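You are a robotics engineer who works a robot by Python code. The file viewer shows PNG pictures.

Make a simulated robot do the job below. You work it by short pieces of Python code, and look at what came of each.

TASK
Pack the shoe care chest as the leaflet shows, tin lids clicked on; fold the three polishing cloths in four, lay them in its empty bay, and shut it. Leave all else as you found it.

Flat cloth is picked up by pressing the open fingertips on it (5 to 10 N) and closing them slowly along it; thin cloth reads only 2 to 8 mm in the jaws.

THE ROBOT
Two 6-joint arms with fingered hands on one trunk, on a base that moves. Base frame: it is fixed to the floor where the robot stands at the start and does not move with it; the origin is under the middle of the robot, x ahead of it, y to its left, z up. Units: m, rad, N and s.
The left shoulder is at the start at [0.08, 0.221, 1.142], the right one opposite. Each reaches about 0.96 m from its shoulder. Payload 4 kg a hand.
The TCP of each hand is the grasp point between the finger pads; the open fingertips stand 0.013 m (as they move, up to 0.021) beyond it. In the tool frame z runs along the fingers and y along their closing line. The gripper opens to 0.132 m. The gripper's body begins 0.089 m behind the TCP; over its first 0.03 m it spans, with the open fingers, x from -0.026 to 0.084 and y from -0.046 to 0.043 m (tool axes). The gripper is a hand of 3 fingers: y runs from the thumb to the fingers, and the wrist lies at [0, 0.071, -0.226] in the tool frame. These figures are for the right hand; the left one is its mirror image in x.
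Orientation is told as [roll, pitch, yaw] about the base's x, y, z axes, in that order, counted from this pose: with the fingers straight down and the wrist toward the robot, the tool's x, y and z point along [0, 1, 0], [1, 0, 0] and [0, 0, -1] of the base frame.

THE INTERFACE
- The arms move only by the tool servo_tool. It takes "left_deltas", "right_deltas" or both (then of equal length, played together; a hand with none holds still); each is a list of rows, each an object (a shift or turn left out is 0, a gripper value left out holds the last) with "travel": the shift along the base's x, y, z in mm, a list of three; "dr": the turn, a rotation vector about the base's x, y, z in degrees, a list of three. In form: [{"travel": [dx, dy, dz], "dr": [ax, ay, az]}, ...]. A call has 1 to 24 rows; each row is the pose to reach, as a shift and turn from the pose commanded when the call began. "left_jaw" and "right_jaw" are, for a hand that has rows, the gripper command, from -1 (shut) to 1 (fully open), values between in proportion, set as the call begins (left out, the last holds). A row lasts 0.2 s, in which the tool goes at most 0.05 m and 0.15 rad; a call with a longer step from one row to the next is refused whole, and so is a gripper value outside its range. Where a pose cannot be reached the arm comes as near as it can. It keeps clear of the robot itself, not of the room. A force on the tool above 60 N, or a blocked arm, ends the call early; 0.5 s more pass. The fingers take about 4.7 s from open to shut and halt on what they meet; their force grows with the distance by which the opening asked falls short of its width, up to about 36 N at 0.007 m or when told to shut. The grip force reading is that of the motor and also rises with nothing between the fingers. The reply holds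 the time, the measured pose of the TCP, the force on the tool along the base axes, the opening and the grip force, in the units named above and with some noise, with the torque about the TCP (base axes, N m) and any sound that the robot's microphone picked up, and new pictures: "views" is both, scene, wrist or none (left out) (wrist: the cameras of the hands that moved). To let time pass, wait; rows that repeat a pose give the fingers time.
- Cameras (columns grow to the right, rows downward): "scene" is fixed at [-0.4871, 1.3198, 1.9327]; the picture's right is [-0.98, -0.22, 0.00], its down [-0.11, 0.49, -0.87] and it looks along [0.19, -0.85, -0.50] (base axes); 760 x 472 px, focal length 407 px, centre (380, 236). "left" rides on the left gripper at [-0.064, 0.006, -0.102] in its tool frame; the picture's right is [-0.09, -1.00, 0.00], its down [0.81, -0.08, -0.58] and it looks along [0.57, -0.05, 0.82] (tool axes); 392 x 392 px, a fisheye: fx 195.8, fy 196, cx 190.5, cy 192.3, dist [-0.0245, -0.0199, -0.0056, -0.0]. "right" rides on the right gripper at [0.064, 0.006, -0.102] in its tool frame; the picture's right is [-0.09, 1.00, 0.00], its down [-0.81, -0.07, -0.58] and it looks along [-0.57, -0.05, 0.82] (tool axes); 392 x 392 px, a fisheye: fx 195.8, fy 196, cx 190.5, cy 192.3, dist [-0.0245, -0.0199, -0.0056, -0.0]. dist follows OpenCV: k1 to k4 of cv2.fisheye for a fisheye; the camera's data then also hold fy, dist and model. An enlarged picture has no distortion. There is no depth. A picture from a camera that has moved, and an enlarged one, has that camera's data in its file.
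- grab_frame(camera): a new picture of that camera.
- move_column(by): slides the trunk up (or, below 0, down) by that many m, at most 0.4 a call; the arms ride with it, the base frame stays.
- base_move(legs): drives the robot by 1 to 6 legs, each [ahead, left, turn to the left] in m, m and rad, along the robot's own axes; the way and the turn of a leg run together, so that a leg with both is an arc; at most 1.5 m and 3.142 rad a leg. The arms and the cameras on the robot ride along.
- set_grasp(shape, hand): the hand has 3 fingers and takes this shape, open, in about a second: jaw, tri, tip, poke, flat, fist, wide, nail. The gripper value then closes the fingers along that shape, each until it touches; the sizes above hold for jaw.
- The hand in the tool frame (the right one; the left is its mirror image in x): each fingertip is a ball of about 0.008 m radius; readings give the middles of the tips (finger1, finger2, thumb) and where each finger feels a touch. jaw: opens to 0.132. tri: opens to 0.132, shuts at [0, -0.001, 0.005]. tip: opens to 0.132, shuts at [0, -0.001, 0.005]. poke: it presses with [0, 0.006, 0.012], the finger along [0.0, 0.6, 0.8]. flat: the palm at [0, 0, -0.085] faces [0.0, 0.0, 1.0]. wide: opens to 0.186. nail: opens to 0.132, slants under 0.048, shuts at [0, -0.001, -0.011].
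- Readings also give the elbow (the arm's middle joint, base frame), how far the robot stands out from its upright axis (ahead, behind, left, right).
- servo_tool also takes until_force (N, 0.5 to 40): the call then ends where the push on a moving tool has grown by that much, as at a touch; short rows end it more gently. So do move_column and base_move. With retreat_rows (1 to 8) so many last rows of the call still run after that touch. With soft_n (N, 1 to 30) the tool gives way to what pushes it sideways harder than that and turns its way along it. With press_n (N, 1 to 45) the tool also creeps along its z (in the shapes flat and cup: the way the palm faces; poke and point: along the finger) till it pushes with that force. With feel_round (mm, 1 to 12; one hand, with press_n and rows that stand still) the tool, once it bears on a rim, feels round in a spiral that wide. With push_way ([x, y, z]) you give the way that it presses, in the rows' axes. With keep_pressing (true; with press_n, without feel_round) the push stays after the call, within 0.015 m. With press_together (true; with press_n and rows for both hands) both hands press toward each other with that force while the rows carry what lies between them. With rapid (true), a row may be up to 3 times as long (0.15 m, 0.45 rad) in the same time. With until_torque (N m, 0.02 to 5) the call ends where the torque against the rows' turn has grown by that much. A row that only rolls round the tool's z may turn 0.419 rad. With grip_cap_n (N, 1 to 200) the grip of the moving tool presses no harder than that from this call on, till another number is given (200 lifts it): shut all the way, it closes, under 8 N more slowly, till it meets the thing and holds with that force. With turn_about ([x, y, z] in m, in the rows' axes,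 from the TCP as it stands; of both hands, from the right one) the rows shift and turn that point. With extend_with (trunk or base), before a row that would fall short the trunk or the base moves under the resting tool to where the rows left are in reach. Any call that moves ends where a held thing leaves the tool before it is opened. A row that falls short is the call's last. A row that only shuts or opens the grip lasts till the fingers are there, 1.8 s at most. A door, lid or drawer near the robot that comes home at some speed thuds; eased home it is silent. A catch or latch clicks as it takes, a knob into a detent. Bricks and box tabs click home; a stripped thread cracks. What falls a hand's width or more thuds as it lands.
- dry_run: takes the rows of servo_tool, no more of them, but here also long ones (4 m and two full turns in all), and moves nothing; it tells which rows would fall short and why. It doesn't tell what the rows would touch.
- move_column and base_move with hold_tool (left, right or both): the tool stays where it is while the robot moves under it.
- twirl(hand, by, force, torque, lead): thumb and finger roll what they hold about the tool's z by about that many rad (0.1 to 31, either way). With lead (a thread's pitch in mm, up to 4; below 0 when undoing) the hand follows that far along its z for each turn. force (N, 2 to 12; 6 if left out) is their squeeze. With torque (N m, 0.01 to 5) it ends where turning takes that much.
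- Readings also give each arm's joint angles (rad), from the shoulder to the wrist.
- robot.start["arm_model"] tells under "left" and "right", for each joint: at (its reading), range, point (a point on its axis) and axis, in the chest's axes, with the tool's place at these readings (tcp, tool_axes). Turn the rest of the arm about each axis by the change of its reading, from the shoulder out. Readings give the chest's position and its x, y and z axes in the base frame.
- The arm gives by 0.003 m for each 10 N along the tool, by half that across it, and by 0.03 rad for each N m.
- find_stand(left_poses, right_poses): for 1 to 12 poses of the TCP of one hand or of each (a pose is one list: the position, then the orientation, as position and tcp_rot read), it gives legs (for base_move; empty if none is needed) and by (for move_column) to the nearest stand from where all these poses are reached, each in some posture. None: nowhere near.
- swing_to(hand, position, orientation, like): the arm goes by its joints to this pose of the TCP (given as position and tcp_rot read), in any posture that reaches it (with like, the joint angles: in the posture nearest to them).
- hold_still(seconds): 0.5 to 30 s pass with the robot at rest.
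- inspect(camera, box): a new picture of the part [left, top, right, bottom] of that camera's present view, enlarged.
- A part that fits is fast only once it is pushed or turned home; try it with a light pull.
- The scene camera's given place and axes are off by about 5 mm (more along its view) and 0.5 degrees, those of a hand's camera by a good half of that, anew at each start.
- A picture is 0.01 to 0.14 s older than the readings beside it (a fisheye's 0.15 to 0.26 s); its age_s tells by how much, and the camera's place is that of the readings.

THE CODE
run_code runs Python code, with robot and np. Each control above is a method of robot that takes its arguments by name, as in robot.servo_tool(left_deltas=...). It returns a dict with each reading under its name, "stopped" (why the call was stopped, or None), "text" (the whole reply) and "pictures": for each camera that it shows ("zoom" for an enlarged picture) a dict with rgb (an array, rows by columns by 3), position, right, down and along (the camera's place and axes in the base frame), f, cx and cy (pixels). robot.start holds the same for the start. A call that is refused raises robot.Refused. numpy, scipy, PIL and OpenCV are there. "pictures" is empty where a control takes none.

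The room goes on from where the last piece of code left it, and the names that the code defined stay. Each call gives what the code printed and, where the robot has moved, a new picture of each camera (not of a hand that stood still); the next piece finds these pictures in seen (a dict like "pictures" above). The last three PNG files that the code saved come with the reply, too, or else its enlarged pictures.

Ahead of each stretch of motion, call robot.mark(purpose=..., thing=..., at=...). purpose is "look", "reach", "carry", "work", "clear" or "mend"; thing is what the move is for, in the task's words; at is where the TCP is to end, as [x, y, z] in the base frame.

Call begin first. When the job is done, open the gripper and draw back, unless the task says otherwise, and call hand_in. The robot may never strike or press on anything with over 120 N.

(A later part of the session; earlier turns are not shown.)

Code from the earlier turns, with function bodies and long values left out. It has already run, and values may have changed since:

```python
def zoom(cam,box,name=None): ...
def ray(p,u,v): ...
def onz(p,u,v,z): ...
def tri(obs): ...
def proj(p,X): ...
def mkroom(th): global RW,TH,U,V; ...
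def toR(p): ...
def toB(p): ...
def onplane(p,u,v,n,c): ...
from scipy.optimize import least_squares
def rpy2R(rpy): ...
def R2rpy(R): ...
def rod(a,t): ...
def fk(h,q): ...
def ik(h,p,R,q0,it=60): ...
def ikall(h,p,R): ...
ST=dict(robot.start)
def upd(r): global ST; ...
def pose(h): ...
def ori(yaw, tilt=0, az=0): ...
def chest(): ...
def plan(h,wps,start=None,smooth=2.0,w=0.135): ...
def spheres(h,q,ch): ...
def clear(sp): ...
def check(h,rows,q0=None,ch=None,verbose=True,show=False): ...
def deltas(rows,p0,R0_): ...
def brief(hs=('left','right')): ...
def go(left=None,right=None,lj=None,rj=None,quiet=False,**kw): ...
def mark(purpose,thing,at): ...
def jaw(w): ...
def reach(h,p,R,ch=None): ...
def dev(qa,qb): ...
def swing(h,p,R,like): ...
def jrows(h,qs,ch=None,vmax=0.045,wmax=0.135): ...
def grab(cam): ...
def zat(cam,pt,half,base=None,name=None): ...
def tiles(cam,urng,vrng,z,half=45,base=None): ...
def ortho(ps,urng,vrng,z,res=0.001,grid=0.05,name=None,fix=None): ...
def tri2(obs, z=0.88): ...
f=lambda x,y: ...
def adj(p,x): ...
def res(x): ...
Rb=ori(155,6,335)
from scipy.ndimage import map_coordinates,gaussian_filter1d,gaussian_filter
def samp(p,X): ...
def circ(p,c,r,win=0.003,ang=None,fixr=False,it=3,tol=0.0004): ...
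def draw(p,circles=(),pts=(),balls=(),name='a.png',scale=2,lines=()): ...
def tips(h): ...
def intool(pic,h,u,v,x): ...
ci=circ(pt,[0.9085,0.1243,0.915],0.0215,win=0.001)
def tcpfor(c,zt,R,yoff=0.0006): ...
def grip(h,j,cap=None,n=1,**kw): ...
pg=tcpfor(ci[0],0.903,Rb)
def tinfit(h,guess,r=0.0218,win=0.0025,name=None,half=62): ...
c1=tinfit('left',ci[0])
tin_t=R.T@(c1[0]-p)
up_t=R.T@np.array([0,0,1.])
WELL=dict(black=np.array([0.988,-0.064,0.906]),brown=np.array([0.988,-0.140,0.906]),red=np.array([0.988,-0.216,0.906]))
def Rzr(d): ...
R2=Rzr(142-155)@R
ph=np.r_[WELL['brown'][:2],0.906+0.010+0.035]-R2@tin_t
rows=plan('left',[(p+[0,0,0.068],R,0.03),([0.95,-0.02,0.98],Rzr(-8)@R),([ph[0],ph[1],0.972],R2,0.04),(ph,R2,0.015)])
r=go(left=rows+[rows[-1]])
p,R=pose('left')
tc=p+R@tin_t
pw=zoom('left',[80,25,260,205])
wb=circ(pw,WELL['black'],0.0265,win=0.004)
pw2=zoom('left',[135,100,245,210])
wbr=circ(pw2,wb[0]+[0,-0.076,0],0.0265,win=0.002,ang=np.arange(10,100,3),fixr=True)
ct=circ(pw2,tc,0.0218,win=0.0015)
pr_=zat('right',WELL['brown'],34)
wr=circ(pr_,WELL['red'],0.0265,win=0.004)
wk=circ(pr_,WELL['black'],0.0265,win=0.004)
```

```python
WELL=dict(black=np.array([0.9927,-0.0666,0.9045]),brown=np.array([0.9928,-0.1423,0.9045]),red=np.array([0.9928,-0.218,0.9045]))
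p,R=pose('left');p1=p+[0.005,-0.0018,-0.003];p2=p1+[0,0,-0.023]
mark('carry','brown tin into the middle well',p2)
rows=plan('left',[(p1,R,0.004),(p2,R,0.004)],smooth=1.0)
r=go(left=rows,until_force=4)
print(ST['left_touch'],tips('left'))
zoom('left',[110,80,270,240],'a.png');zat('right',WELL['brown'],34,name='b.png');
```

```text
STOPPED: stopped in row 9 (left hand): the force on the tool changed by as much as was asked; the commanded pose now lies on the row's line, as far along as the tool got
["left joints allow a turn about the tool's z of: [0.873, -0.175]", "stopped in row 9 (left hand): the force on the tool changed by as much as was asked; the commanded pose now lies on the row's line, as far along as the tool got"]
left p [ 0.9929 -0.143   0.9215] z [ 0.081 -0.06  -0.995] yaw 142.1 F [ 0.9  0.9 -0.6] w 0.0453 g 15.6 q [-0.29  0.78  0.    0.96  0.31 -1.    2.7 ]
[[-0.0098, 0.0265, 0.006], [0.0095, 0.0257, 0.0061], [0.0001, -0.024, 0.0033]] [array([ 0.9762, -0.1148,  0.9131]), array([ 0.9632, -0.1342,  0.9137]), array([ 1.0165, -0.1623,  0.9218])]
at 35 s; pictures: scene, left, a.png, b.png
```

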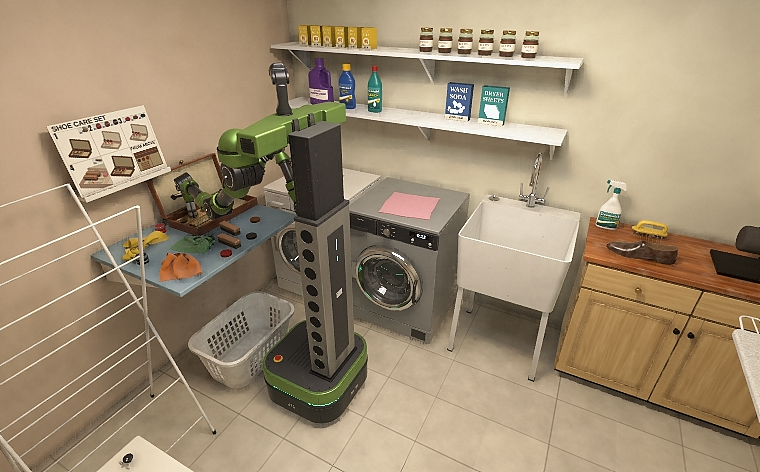

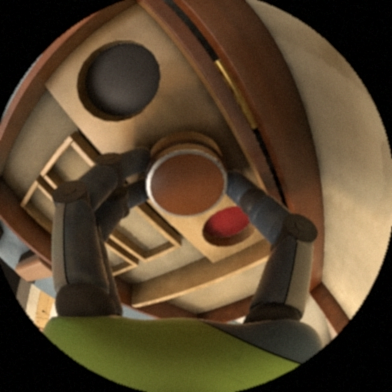

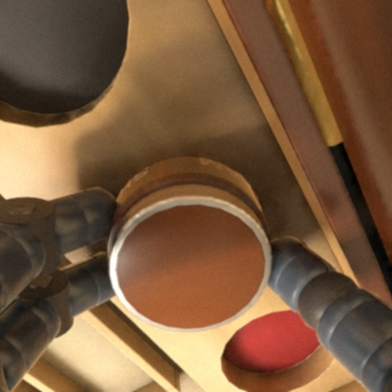

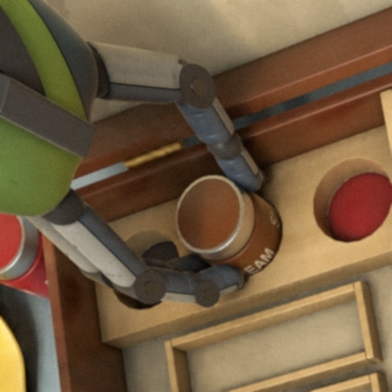

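```python
p,R=pose('left')
mark('clear','brown tin',p+[0,0,0.045])
r=grip('left',jaw(0.057))
p,R=pose('left')
Rh=ori(162,18,342);phov=np.array([1.012,0.033,0.957])
rows1=plan('left',[(p+[0,0,0.03],R,0.02),([0.975,-0.10,0.972],ori(148,10,328)),([0.975,0.0,0.97],ori(158,16,338)),(phov,Rh,0.025)])
q,e,mm,Q=check('left',rows1)
Rg=ori(162,8,342);pg=tcpfor([1.04,0.033],0.902,Rg)
rows2=plan('left',[([1.036,0.033,0.93],ori(162,12,342),0.02),(pg,Rg,0.015)],start=rows1[-1]);check('left',rows2,q0=q)
mark('reach','red tin',phov)
go(left=rows1[:3],quiet=True)
rows1b=plan('left',[([0.975,-0.10,0.972],ori(148,10,328)),([0.975,0.0,0.97],ori(158,16,338)),(phov,Rh,0.025)])
r=go(left=rows1b+[rows1b[-1]],lj=jaw(0.07))
cr=tinfit('left',[1.039,0.033,0.915],win=0.004,name='a.png',half=45);print(cr[:3])
zoom('scene',[125,165,225,255],'b.png');zat('right',WELL['brown'],34,name='c.png');
```

```text
None [] t 36.5 tips [[-0.0125, 0.038, 0.0054], [0.0115, 0.0362, 0.0052], [-0.0009, -0.0351, 0.0033]]
left p [ 0.9929 -0.1434  0.922 ] z [ 0.081 -0.06  -0.995] yaw 142.1 F [1.2 0.3 0.8] w 0.056 g 0.1 q [-0.29  0.78  0.    0.96  0.31 -1.    2.7 ]
left rows 10 ikerr 0.0000 margin 0.17 (6, 5) dq 0.16 qend [-0.03  0.58  0.    1.33  0.29 -0.94  2.82] [('hand-clid2', 0.016, 0), ('hand-clid1', 0.021, 0), ('wrist-shelf', 0.03, 1)]
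left rows 6 ikerr 0.0000 margin 0.19 (6, 0) dq 0.12 qend [-0.05  0.78  0.    0.89  0.26 -0.87  2.79] [('hand-clid2', 0.023, 5), ('hand-clid1', 0.025, 5), ('wrist-shelf', 0.028, 5)]
["left joints allow a turn about the tool's z of: [1.222, -0.175]"]
["left joints allow a turn about the tool's z of: [2.618, 0.0]"]
left p [1.0124 0.033  0.9571] z [ 0.296 -0.099 -0.95 ] yaw 161.8 F [ 0.9 -0.2 -1.8] w 0.0688 g 0.1 q [-0.03  0.58  0.    1.35  0.3  -0.95  2.81]
(array([1.0386, 0.0336, 0.915 ]), 0.0231, 0.67)
at 40 s; pictures: scene, left, a.png, b.png, c.png
```

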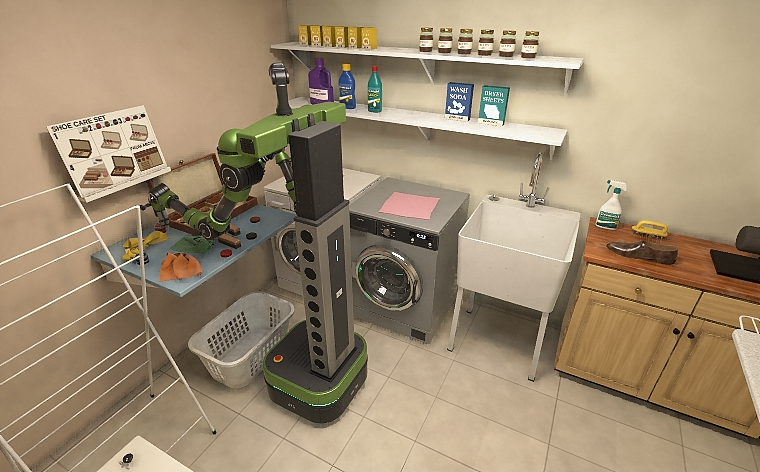

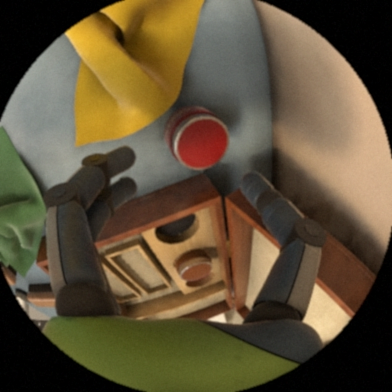

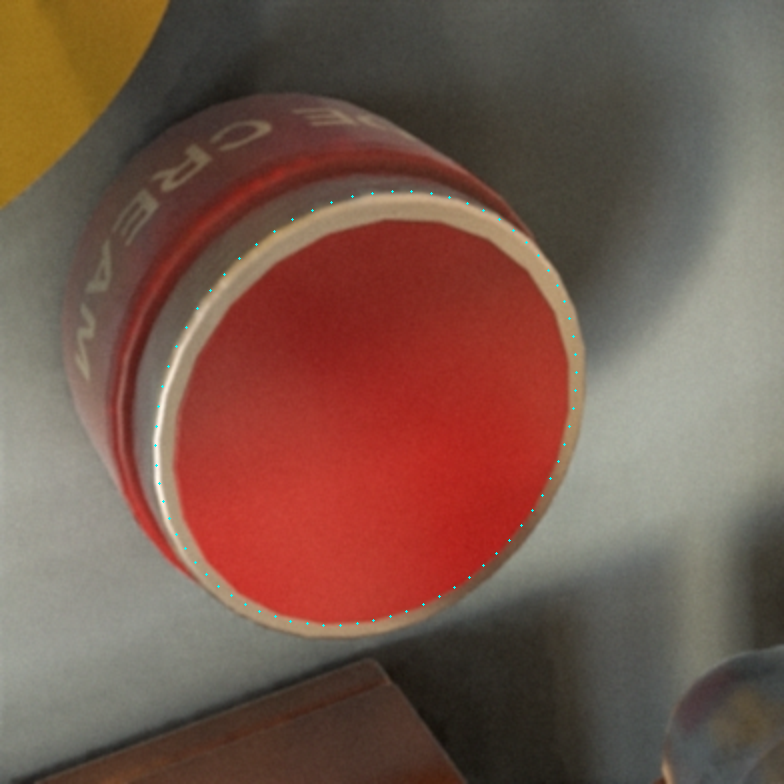

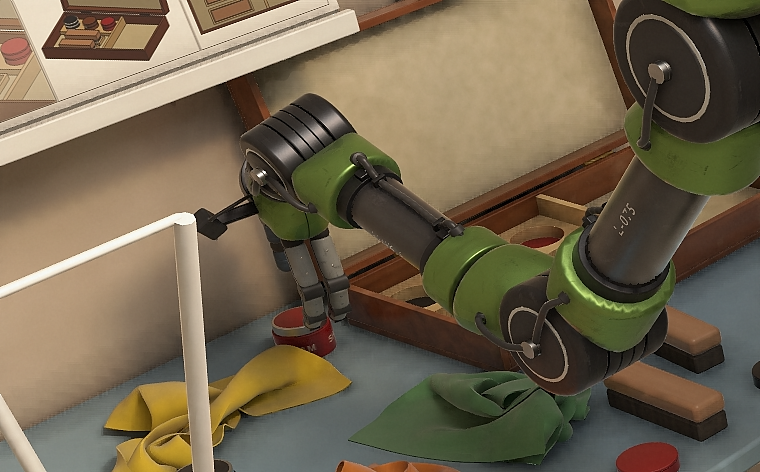

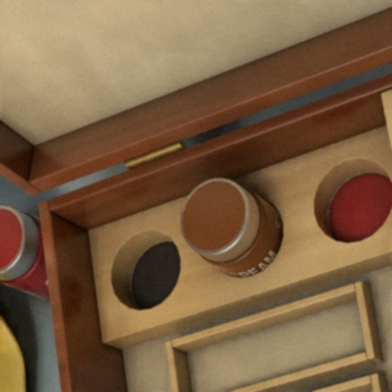

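```python
def circ2(p,c,r,win=0.003,ang=None,fixr=False,it=3,tol=0.0003,wv=(0,0.3,1)):
    c=np.array(c,float);A=np.radians(np.arange(0,360,4) if ang is None else np.array(ang))
    for k in range(it):
        s=np.linspace(-win,win,61);D=np.stack([np.cos(A),np.sin(A),0*A],1)
        I=samp(p,c+D[:,None]*(r+s)[None,:,None])@np.array(wv,float)
        g=gaussian_filter1d(I,1.5,axis=1,order=1);j=g.argmax(1)
        ok=(j>0)&(j<60);E=(c+D*(r+s[j])[:,None])[ok]
        f=lambda x:np.linalg.norm(E[:,:2]-x[:2],axis=1)-(r if fixr else x[2])
        so=least_squares(f,[c[0],c[1],r],loss='cauchy',f_scale=tol);c[:2]=so.x[:2]
        if not fixr:r=so.x[2]
        win=max(0.001,win*0.5)
    return c,round(float(r),4),round(float((np.abs(so.fun)<tol).sum()/len(A)),2)
def tinfit(h,guess,win=0.003,name=None,half=62):
    pt=zat(h,guess,half);c=circ2(pt,guess,0.0218,win=win)
    if name:draw(pt,circles=[c[:2]],name=name)
    return c
cr=tinfit('left',[1.038,0.0325,0.915],half=45);print(cr)
assert abs(cr[1]-0.0218)<0.0006 and cr[2]>0.7
pg=tcpfor(cr[0],0.9015,Rg)
rows=plan('left',[(pg+[-0.004,0,0.024],ori(162,12,342),0.02),(pg,Rg,0.014)]);check('left',rows)
mark('reach','red tin',pg);r=go(left=rows)
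if not r['stopped']:
    mark('work','grip the red tin',pg);r=grip('left',-1,cap=15)
    c1=tinfit('left',cr[0],name='a.png');print(c1)
```

```text
(array([1.039 , 0.0321, 0.915 ]), 0.0218, 1.0)
left rows 6 ikerr 0.0000 margin 0.19 (6, 0) dq 0.13 qend [-0.05  0.78  0.    0.9   0.25 -0.87  2.8 ] [('hand-clid2', 0.023, 5), ('hand-clid1', 0.025, 5), ('wrist-shelf', 0.029, 5)]
["left joints allow a turn about the tool's z of: [0.873, 0.0]"]
left p [1.0388 0.0323 0.9066] z [ 0.134 -0.039 -0.99 ] yaw 162.0 F [ 0.9 -0.  -1.2] w 0.0688 g 0.2 q [-0.05  0.76  0.    0.94  0.25 -0.89  2.8 ]
None [] t 43.0 tips [[-0.0123, 0.0314, 0.0047], [0.0122, 0.0302, 0.0059], [0.0003, -0.0311, 0.004]]
left p [1.0388 0.0323 0.9064] z [ 0.134 -0.038 -0.99 ] yaw 162.0 F [ 1.  -0.  -1.4] w 0.0461 g 15.0 q [-0.05  0.76  0.    0.94  0.25 -0.89  2.8 ]
(array([1.0386, 0.0323, 0.915 ]), 0.0226, 0.67)
at 43 s; pictures: scene, left, a.png
```

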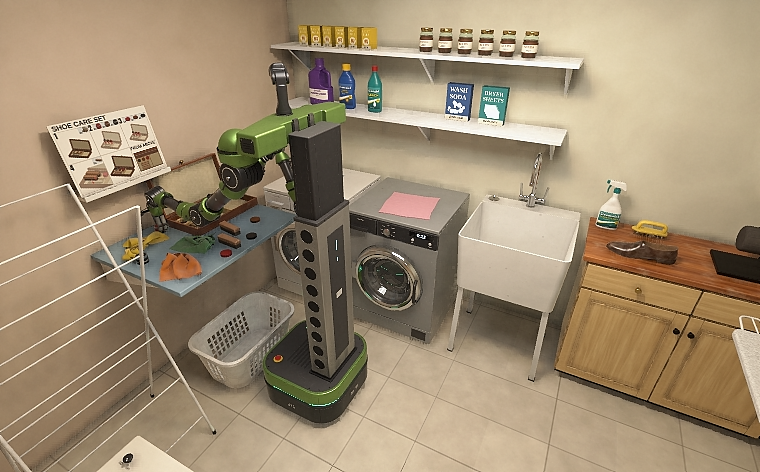

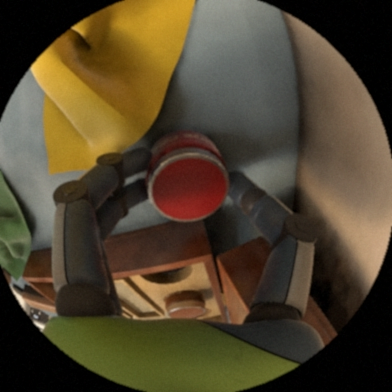

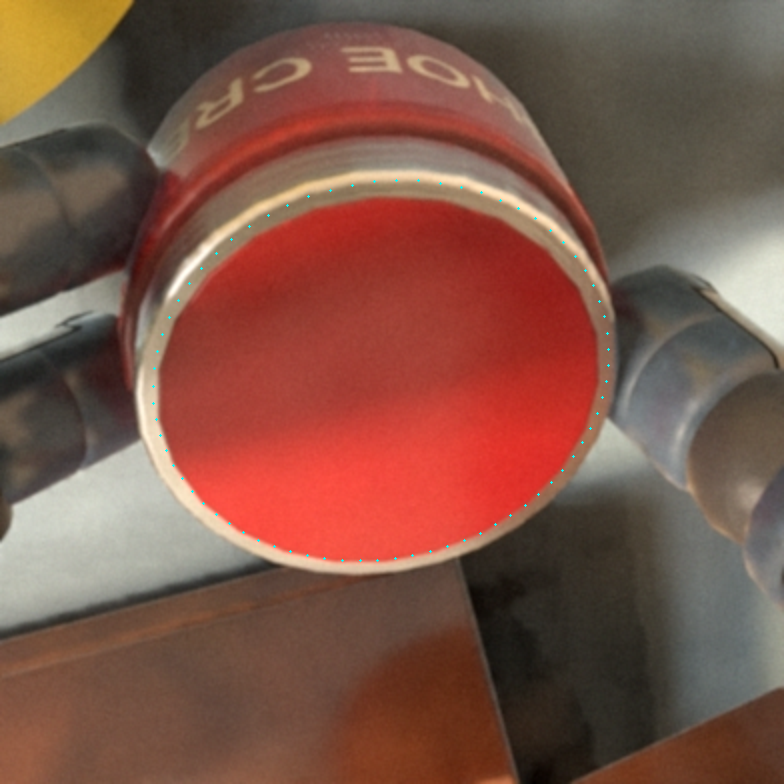

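```python
def tinfit(h,guess,win=0.003,name=None,half=62,wv=(-0.8,0,1)):
    pt=zat(h,guess,half);c=circ2(pt,guess,0.0218,win=win,wv=wv)
    if name:draw(pt,circles=[c[:2]],name=name)
    return c
c1=tinfit('left',cr[0]);print(c1)
p,R=pose('left');tin_t=R.T@(c1[0]-p);print(tin_t)
R2=Rzr(137-162)@R
ph=np.r_[WELL['red'][:2]+[0.001,0],0.905+0.009+0.035]-R2@tin_t
rows=plan('left',[(p+[-0.004,0,0.012],R,0.02),([0.985,0.03,0.972],R,0.035),([0.97,-0.08,0.972],Rzr(-12)@R),([ph[0],ph[1],0.968],R2,0.035),(ph,R2,0.015)])
q,e,mm,Q=check('left',rows)
mark('carry','red tin to the right well',ph)
r=go(left=rows+[rows[-1]])
def wellcheck(col,name='a.png',wv=(-0.8,0,1)):
    p,R=pose('left');tc=p+R@tin_t;az=np.degrees(np.arctan2(-R[1,0],-R[0,0]))
    pw2=zoom('left',[130,100,250,220])
    w=circ(pw2,WELL[col],0.0266,win=0.003,ang=np.arange(az-42,az+42,3),fixr=True)
    ct=circ2(pw2,tc,0.0218,win=0.002,wv=wv);print('well',w[:3],'tin',ct,'exp',tc)
    draw(pw2,circles=[w[:2],ct[:2],(ct[0]-[0,0,0.035],0.0255)],name=name);return w,ct
w,ct=wellcheck('red')
pr_=zat('right',WELL['red'],30);draw(pr_,circles=[(WELL['red'],0.0266),(ct[0]-[0,0,0.035],0.0255),(ct[0],0.0235)],name='b.png')
```

```text
(array([1.0381, 0.0315, 0.915 ]), 0.0219, 1.0)
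[ 0.001  -0.0007 -0.0086]
left rows 14 ikerr 0.0000 margin 0.12 (6, 3) dq 0.16 qend [-0.38  0.88  0.    0.8   0.34 -0.91  2.67] [('hand-clid2', 0.012, 11), ('hand-clid3', 0.024, 11), ('hand-clid1', 0.027, 0)]
["left joints allow a turn about the tool's z of: [0.698, -0.175]"]
left p [ 0.9949 -0.2187  0.9395] z [ 0.102 -0.092 -0.99 ] yaw 137.2 F [ 0.8  0.9 -1.4] w 0.0461 g 15.5 q [-0.38  0.87  0.    0.83  0.34 -0.92  2.68]
well (array([ 0.9931, -0.2213,  0.9045]), 0.0266, 1.0) tin (array([ 0.9936, -0.2183,  0.9481]), 0.022, 0.98) exp [ 0.9939 -0.2191  0.9481]
at 46 s; pictures: scene, left, a.png, b.png
```

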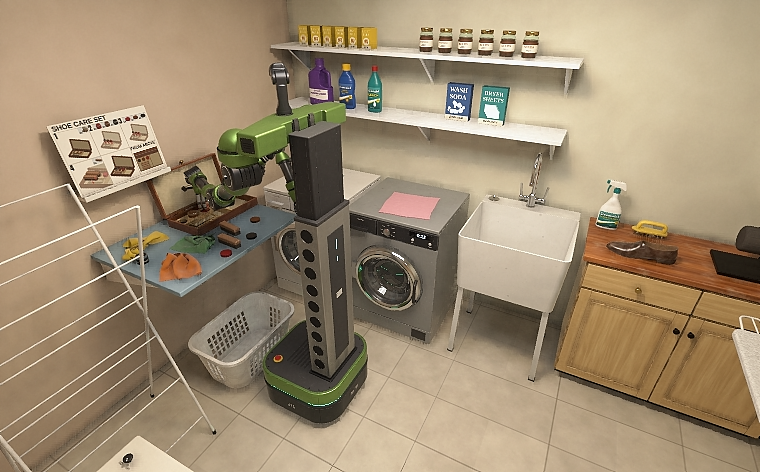

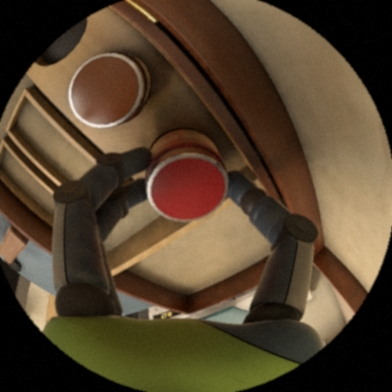

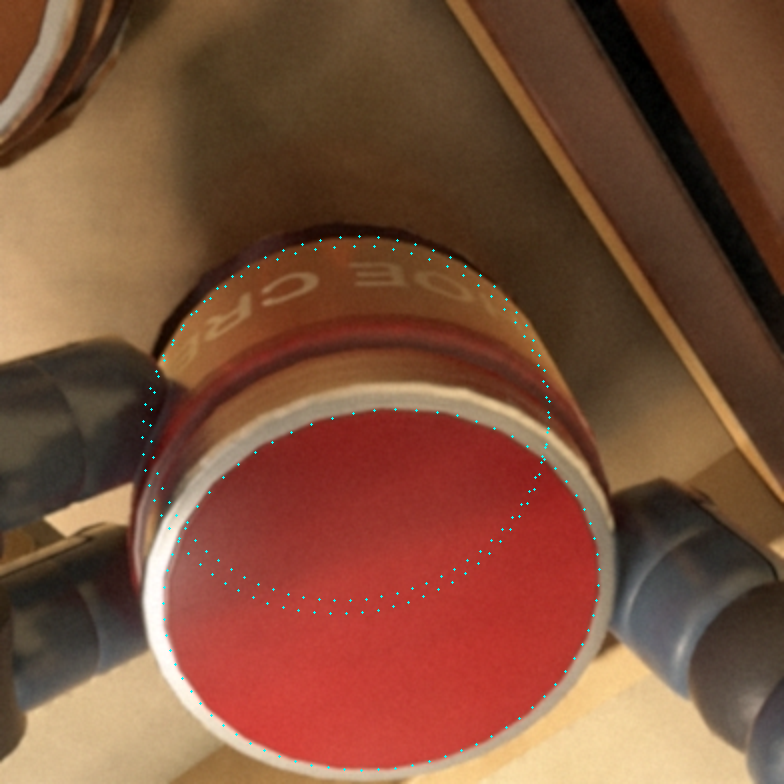

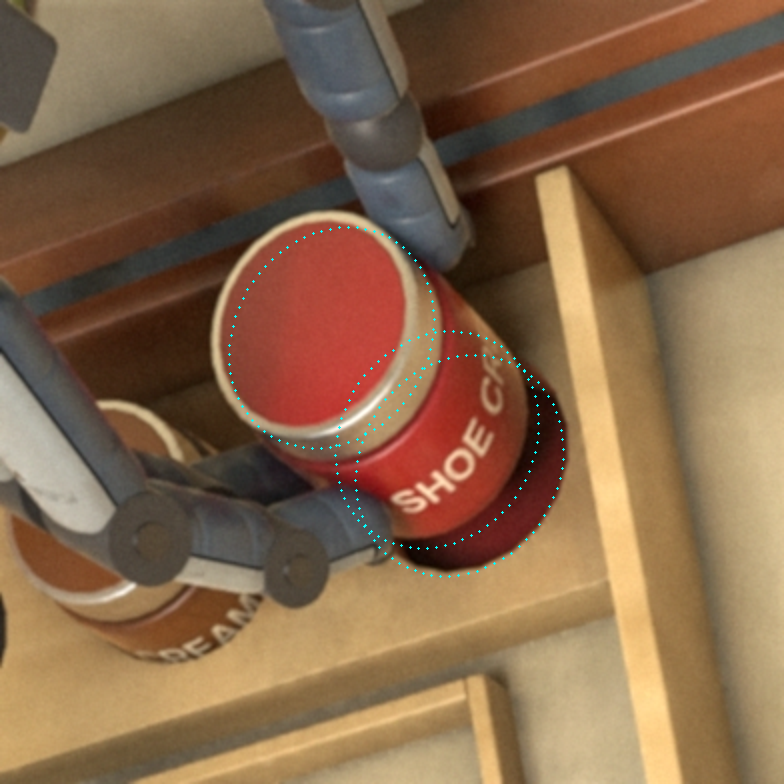

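```python
pw2=zoom('left',[145,105,225,185])
w=circ2(pw2,WELL['red']+[0.0005,-0.001,0],0.0266,win=0.0012,ang=np.arange(47-5,47+50,2),fixr=True,wv=(0,1,0),it=1);print(w)
tb=circ2(pw2,ct[0]-[0,0,0.035],0.0255,win=0.0015,ang=np.arange(47-20,47+50,2),fixr=True,wv=(0,-1,0),it=1);print(tb)
draw(pw2,circles=[w[:2],tb[:2]],name='a.png')
p,R=pose('left');d=np.r_[(w[0]-tb[0])[:2],0];print(d)
d=np.clip(d,-0.0025,0.0025)
p1=p+d+[0,0,-0.003];p2=p1+[0,0,-0.020]
mark('carry','red tin into the right well',p2)
r=go(left=plan('left',[(p1,R,0.004),(p2,R,0.004)],smooth=1.0),until_force=4)
print(tips('left'));zat('right',WELL['red'],30,name='b.png');
```

```text
(array([ 0.9929, -0.2192,  0.9045]), 0.0266, 0.86)
(array([ 0.9945, -0.2178,  0.9131]), 0.0255, 1.0)
[-0.0016 -0.0014  0.    ]
STOPPED: stopped in row 7 (left hand): the force on the tool changed by as much as was asked; the commanded pose now lies on the row's line, as far along as the tool got
["left joints allow a turn about the tool's z of: [0.524, -0.175]", "stopped in row 7 (left hand): the force on the tool changed by as much as was asked; the commanded pose now lies on the row's line, as far along as the tool got"]
left p [ 0.993  -0.2195  0.9226] z [ 0.102 -0.09  -0.991] yaw 137.2 F [ 1.7  0.4 -0.1] w 0.0461 g 15.3 q [-0.38  0.87  0.    0.79  0.34 -0.88  2.67]
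[array([ 0.9789, -0.1898,  0.9137]), array([ 0.9633, -0.2087,  0.9126]), array([ 1.0148, -0.2398,  0.9233])]
at 48 s; pictures: scene, left, a.png, b.png
```

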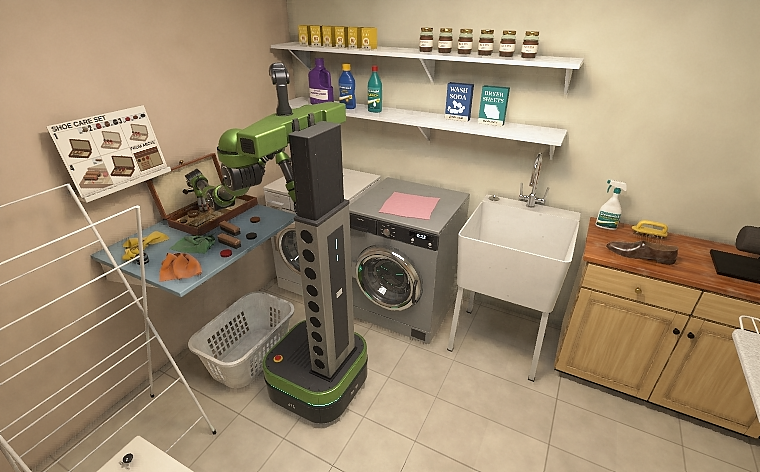

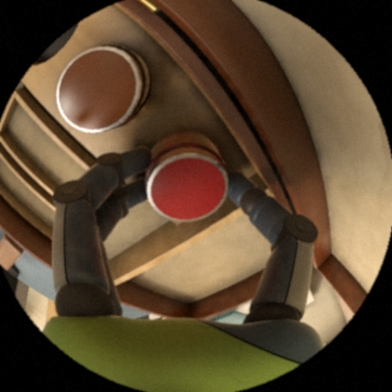

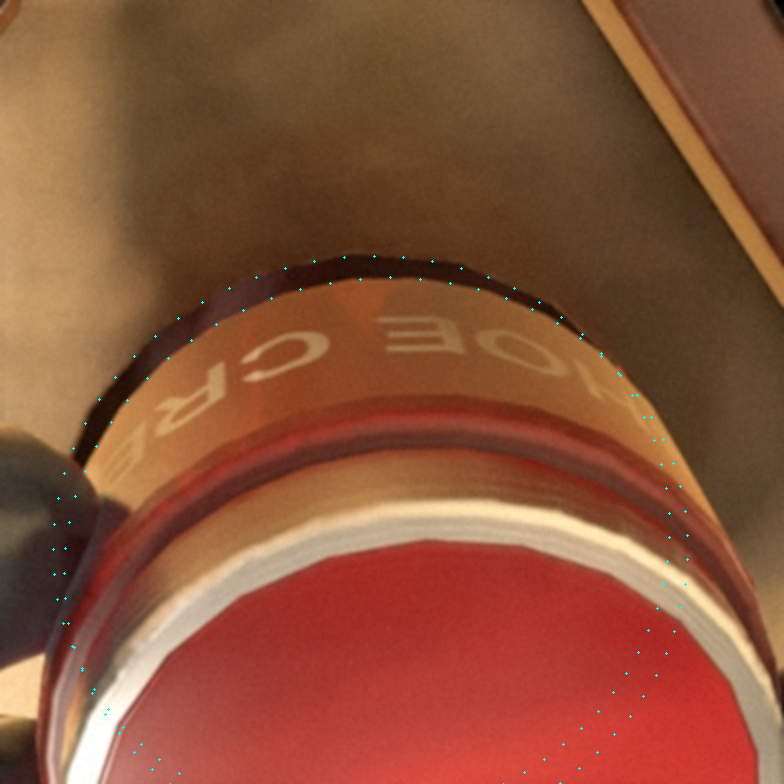

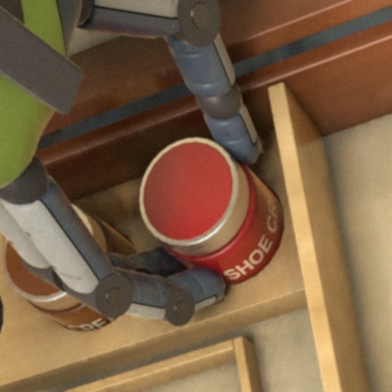

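```python
p,R=pose('left')
mark('clear','red tin',p+[0,0,0.045])
r=grip('left',jaw(0.057))
p,R=pose('left')
Rk=ori(148,6,328);phov=np.array([0.865,0.258,0.958])
rows1=plan('left',[(p+[0,0,0.032],R,0.02),([0.965,-0.15,0.975],None),([0.90,0.15,0.985],Rk),(phov,Rk,0.03)])
q,e,mm,Q=check('left',rows1)
mark('reach','black tin',phov)
r=go(left=rows1+[rows1[-1]])
cr=tinfit('left',[0.865,0.260,0.915],win=0.004,name='a.png',half=50,wv=(0.3,0.3,0.3));print(cr)
zoom('scene',[105,175,205,275],'b.png');zat('right',WELL['brown'],34,name='c.png');
```

```text
None [] t 49.6 tips [[-0.0128, 0.0357, 0.0051], [0.0121, 0.037, 0.0048], [0.0004, -0.0354, 0.003]]
left p [ 0.9939 -0.2196  0.9232] z [ 0.102 -0.092 -0.99 ] yaw 137.2 F [ 1.5 -0.   0.6] w 0.0562 g 0.0 q [-0.38  0.87  0.    0.78  0.35 -0.88  2.66]
left rows 17 ikerr 0.0000 margin 0.31 (6, 2) dq 0.17 qend [ 0.42  0.47  0.    1.6   0.64 -1.55  2.33] [('hand-clid2', 0.013, 0), ('hand-clid1', 0.02, 0), ('hand-clid3', 0.027, 1)]
["left joints allow a turn about the tool's z of: [0.873, -0.698]"]
left p [0.8642 0.2579 0.9582] z [ 0.091 -0.054 -0.994] yaw 148.0 F [ 0.6  0.2 -1.4] w 0.057 g 0.1 q [ 0.42  0.46  0.    1.62  0.64 -1.56  2.33]
(array([0.8641, 0.2596, 0.915 ]), 0.0218, 1.0)
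at 54 s; pictures: scene, left, a.png, b.png, c.png
```

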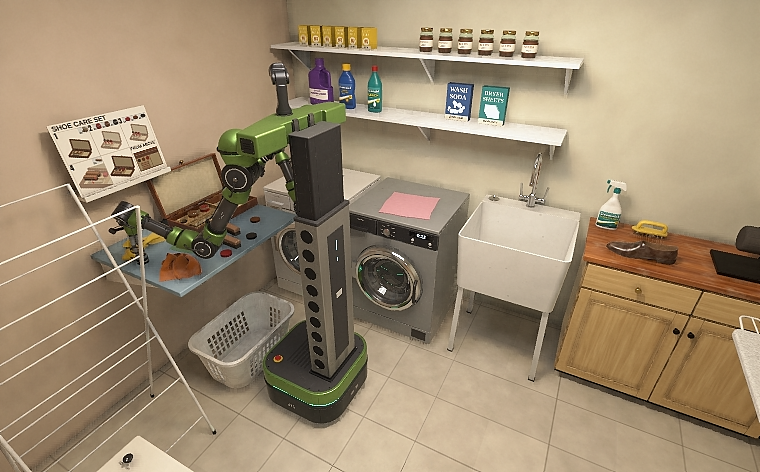

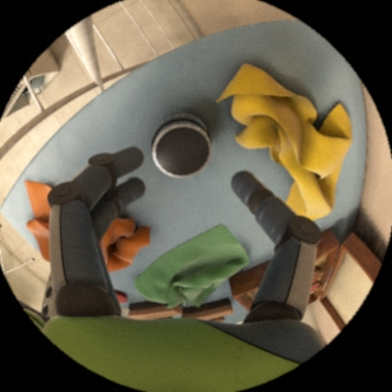

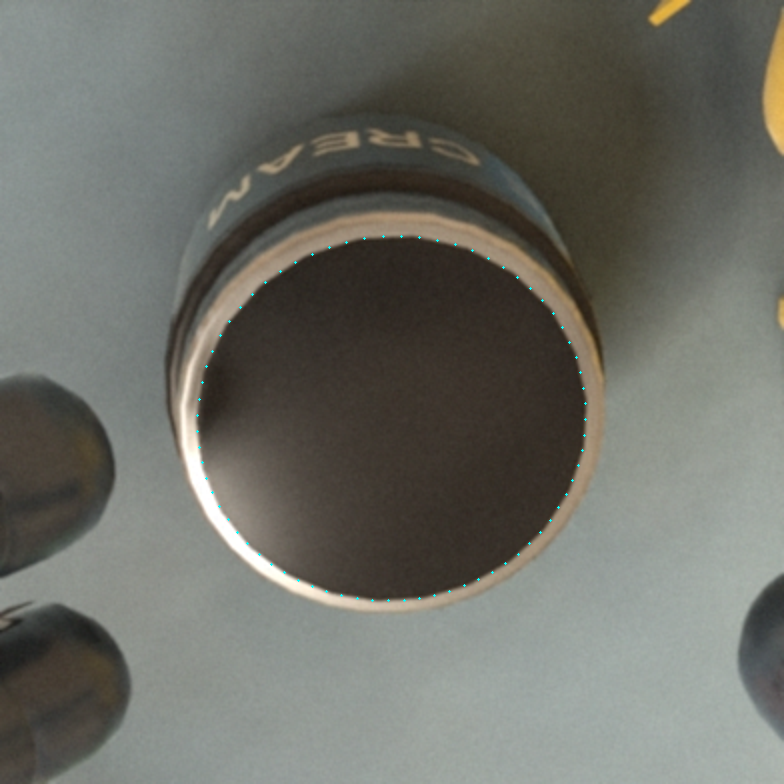

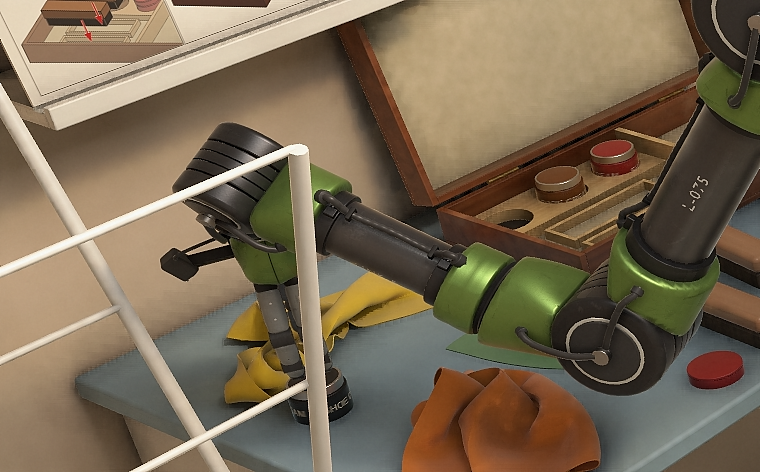

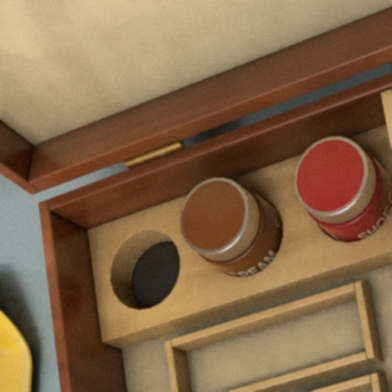

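```python
pg=tcpfor(cr[0],0.9025,Rk)
mark('reach','black tin',pg);r=go(left=plan('left',[(pg,Rk,0.016)]),lj=jaw(0.064))
assert not r['stopped']
mark('work','grip the black tin',pg);r=grip('left',-1,cap=15)
c1=tinfit('left',cr[0],wv=(0.3,0.3,0.3),win=0.0015);print(c1)
p,R=pose('left');tin_t=R.T@(np.r_[cr[0][:2],0.915]-p);print(tin_t)
R2=Rzr(155-148)@R
ph=np.r_[WELL['black'][:2],0.905+0.009+0.035]-R2@tin_t
rows=plan('left',[(p+[0,-0.005,0.065],R,0.03),([0.965,-0.02,0.975],Rzr(5)@R),([ph[0],ph[1],0.968],R2,0.03),(ph,R2,0.015)])
q,e,mm,Q=check('left',rows)
assert 0.043<ST['left_width']<0.05 and e<1e-3
mark('carry','black tin to the left well',ph)
r=go(left=rows+[rows[-1]])
p,R=pose('left');tc=p+R@tin_t
pw2=zoom('left',[145,105,225,185]);az=65
w=circ2(pw2,WELL['black'],0.0266,win=0.002,ang=np.arange(az-30,az+40,2),fixr=True,wv=(0,1,0),it=2);print(w)
draw(pw2,circles=[w[:2],(tc-[0,0,0.035],0.0255),(tc,0.0218)],name='a.png');print(tc)
pr_=zat('right',WELL['black'],30);draw(pr_,circles=[(WELL['black'],0.0266),(tc-[0,0,0.035],0.0255),(tc,0.0235)],name='b.png')
```

```text
["left joints allow a turn about the tool's z of: [1.047, -0.698]"]
left p [0.8645 0.2592 0.9066] z [ 0.088 -0.057 -0.994] yaw 148.0 F [ 0.7  0.1 -0.7] w 0.0635 g 0.0 q [ 0.43  0.42  0.    1.53  0.65 -1.45  2.25]
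None [] t 57.2 tips [[-0.012, 0.0315, 0.0048], [0.0117, 0.0301, 0.0059], [-0.0004, -0.0301, 0.0034]]
left p [0.8645 0.2591 0.9065] z [ 0.088 -0.057 -0.994] yaw 148.0 F [ 1.1 -0.3 -1. ] w 0.0458 g 14.4 q [ 0.43  0.42  0.    1.53  0.65 -1.45  2.25]
(array([0.864, 0.26 , 0.915]), 0.0219, 1.0)
[-0.0001 -0.0003 -0.0085]
left rows 15 ikerr 0.0000 margin 0.11 (6, 12) dq 0.10 qend [-0.2   0.71  0.    1.14  0.19 -1.06  2.88] [('hand-shelf', 0.023, 11), ('hand-rack1', 0.028, 0), ('hand-clid2', 0.033, 14)]
["left joints allow a turn about the tool's z of: [1.396, 0.0]"]
left p [ 0.9934 -0.0669  0.9402] z [ 0.096 -0.043 -0.994] yaw 154.8 F [ 0.5  0.1 -1.4] w 0.0454 g 15.1 q [-0.2   0.7   0.    1.16  0.19 -1.08  2.88]
(array([ 0.9953, -0.0665,  0.9045]), 0.0266, 0.37)
[ 0.9929 -0.0665  0.9487]
at 61 s; pictures: scene, left, a.png, b.png
```

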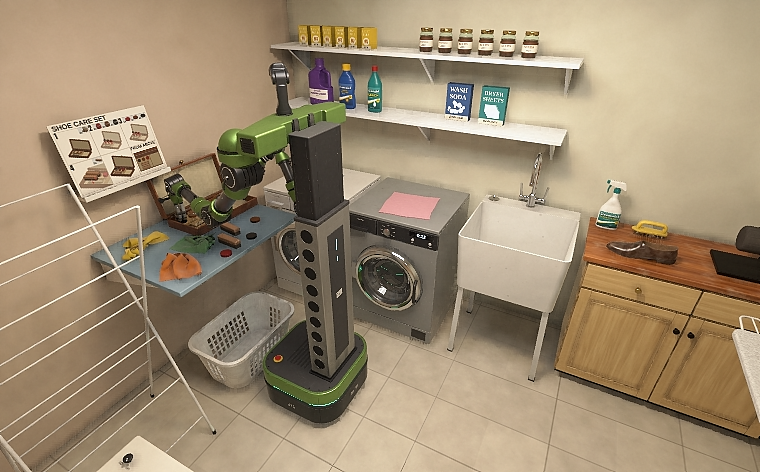

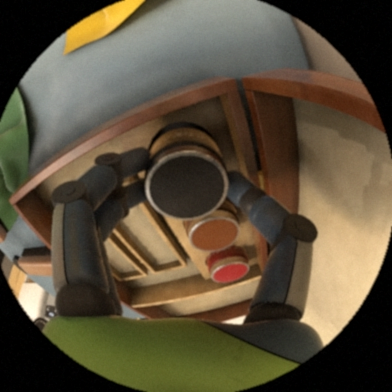

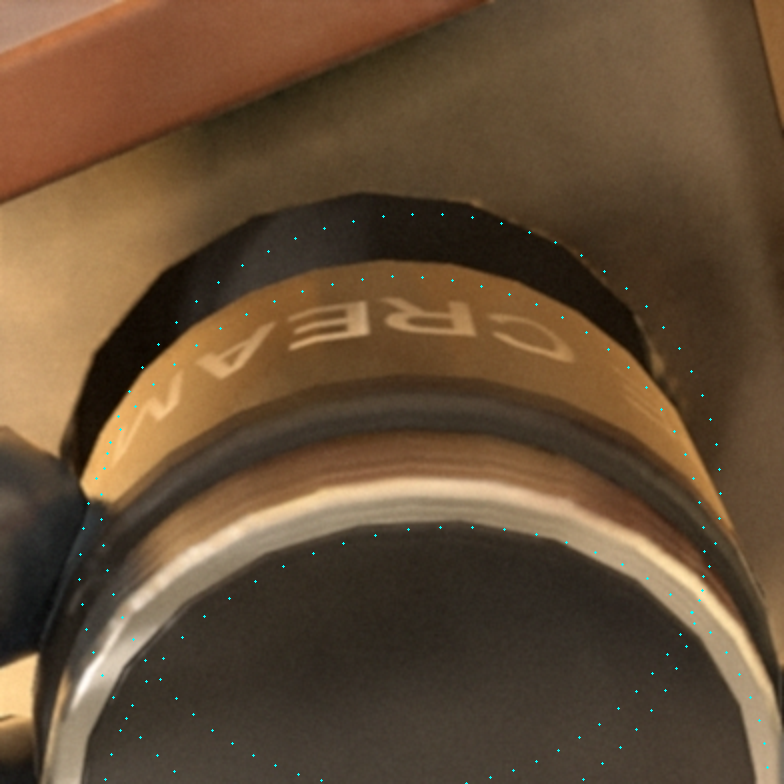

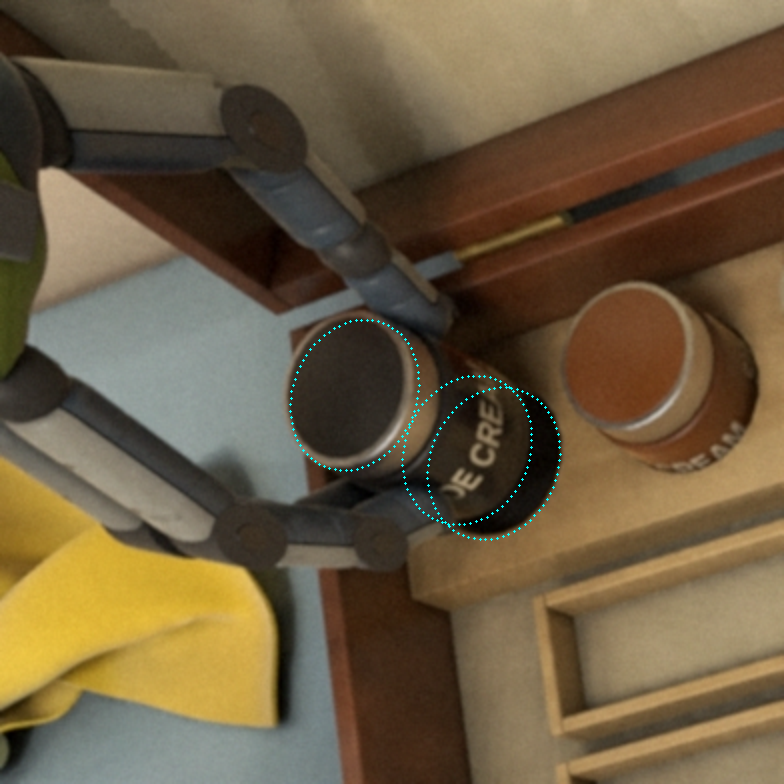

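```python
w=circ2(pw2,WELL['black']+[0.0005,0.0025,0],0.0266,win=0.002,ang=np.arange(az-35,az+50,2),fixr=True,wv=(0.5,0.5,0),it=2,tol=0.0004);print(w)
tb=circ2(pw2,tc-[0,0,0.035],0.0255,win=0.0018,ang=np.arange(az-35,az+50,2),fixr=True,wv=(-0.5,-0.5,0),it=2);print(tb)
draw(pw2,circles=[w[:2],tb[:2]],name='a.png')
p,R=pose('left');d=np.r_[(w[0]-tb[0])[:2],0];print(d)
d=np.clip(d*0.8,-0.002,0.002)
p1=p+d+[0,0,-0.003];p2=p1+[0,0,-0.021]
mark('carry','black tin into the left well',p2)
r=go(left=plan('left',[(p1,R,0.004),(p2,R,0.004)],smooth=1.0),until_force=4)
print(tips('left'));zat('right',WELL['black'],30,name='b.png');
```

```text
(array([ 0.9929, -0.064 ,  0.9045]), 0.0266, 1.0)
(array([ 0.9929, -0.0653,  0.9137]), 0.0255, 1.0)
[0.     0.0013 0.    ]
STOPPED: stopped in row 7 (left hand): the force on the tool changed by as much as was asked; the commanded pose now lies on the row's line, as far along as the tool got
["left joints allow a turn about the tool's z of: [1.396, 0.0]", "stopped in row 7 (left hand): the force on the tool changed by as much as was asked; the commanded pose now lies on the row's line, as far along as the tool got"]
left p [ 0.9936 -0.0659  0.921 ] z [ 0.093 -0.044 -0.995] yaw 154.8 F [ 0.8 -0.6 -0.6] w 0.0453 g 14.9 q [-0.2   0.69  0.    1.12  0.2  -1.03  2.87]
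[array([ 0.9714, -0.0414,  0.9123]), array([ 0.9631, -0.0649,  0.9124]), array([ 1.0221, -0.079 ,  0.921 ])]
at 63 s; pictures: scene, left, a.png, b.png
```

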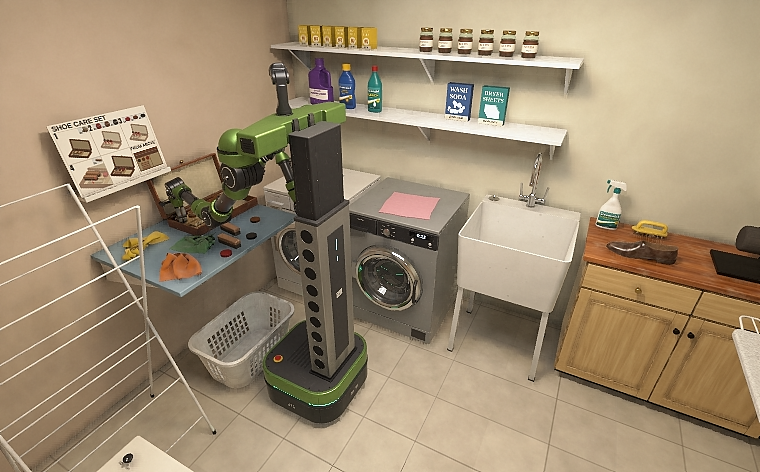

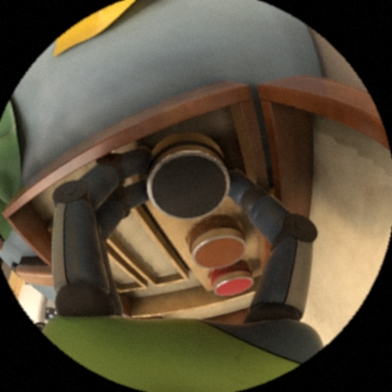

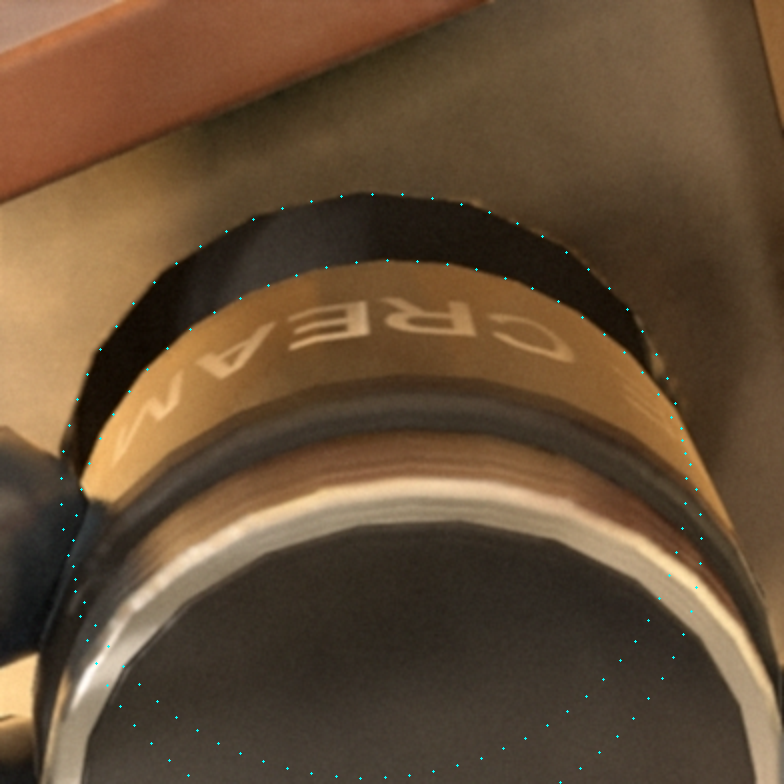

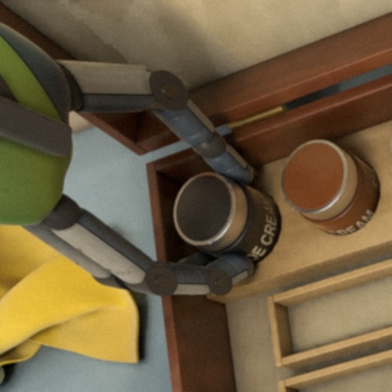

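```python
def armgap(QL,QR):
    n=max(len(QL),len(QR));m=9;ch=chest()
    for i in range(n):
        a=spheres('left',QL[min(i,len(QL)-1)],ch);b=spheres('right',QR[min(i,len(QR)-1)],ch)
        for h,q,s in (('left',QL[min(i,len(QL)-1)],a),('right',QR[min(i,len(QR)-1)],b)):
            p,R,_,_=fk(h,q);s.append(('fing',ch[0]+ch[1]@(p+R@[0,0,-0.045]),0.045))
        for x in a:
            for y in b:
                d=np.linalg.norm(x[1]-y[1])-x[2]-y[2]
                if d<m:m=d;w=(x[0],y[0],i)
    print('arm gap %.3f'%m,w);return m
def both(L=None,R=None):
    QL=check('left',L)[3] if L else [np.array(ST['left_joint angles'])]
    QR=check('right',R)[3] if R else [np.array(ST['right_joint angles'])]
    return armgap(QL,QR)
p,R=pose('left')
mark('clear','black tin',p+[0,0,0.045])
r=grip('left',jaw(0.055))
p,R=pose('left')
Lr=plan('left',[(p+[0,0,0.034],R,0.02),([0.95,-0.02,0.985],ori(145,14,330)),([0.86,0.11,1.04],ori(70,48,-22))])
Rl=ori(-140);phov=np.array([0.692,-0.288,0.93])
Rr=plan('right',[([0.70,-0.30,0.99],ori(-135,6,0)),(phov,Rl,0.025)])
both(Lr,Rr)
mark('reach','brown lid',phov)
r=go(left=Lr+[Lr[-1]],right=Rr,rj=jaw(0.068))
pl=zat('right',[0.692,-0.288,0.892],60)
cl=circ(pl,[0.692,-0.288,0.892],0.026,win=0.005);print(cl[:3])
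draw(pl,circles=[cl[:2],(cl[0]-[0,0,0.012],cl[1])],balls=tips('right'),name='a.png')
pb=zoom('right',[110,80,290,260]);draw(pb,balls=tips('right'),name='b.png')
zat('left',WELL['brown'],30,name='c.png');
```

```text
None [] t 64.9 tips [[-0.0119, 0.0354, 0.0052], [0.0118, 0.0344, 0.0046], [0.0004, -0.0364, 0.0039]]
left p [ 0.9931 -0.0657  0.9216] z [ 0.094 -0.042 -0.995] yaw 154.8 F [-0.4 -0.7  0.8] w 0.0542 g 0.1 q [-0.2   0.69  0.    1.12  0.2  -1.03  2.87]
left rows 17 ikerr 0.0000 margin 0.12 (6, 1) dq 0.18 qend [ 0.33  0.3   0.    1.91  1.13 -1.85  1.13] [('hand-clid2', 0.033, 0), ('hand-clid1', 0.034, 0), ('hand-shelf', 0.034, 2)]
right rows 11 ikerr 0.0000 margin 0.13 (3, 1) dq 0.12 qend [-0.04 -0.02  0.    2.22  0.41 -1.61  2.62] [('upper-table', 0.114, 0), ('hand-chest', 0.116, 10), ('hand-table', 0.13, 10)]
arm gap 0.260 ('wrist', 'fing', 1)
["left joints allow a turn about the tool's z of: [0.175, -1.92]", "right joints allow a turn about the tool's z of: [0.349, -0.698]"]
left p [0.8602 0.1105 1.0393] z [ 0.683 -0.278 -0.675] yaw 69.5 F [ 0.6  1.4 -1.3] w 0.0554 g 0.1 q [ 0.33  0.3   0.    1.92  1.13 -1.86  1.14]
right p [ 0.6927 -0.2871  0.9298] z [ 0.002  0.001 -1.   ] yaw -139.9 F [ 0.1 -0.2 -0.2] w 0.067 g 0.1 q [-0.04 -0.02  0.    2.22  0.41 -1.61  2.62]
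(array([ 0.6954, -0.2884,  0.892 ]), 0.0255, 0.84)
at 70 s; pictures: scene, right, left, a.png, b.png, c.png
```

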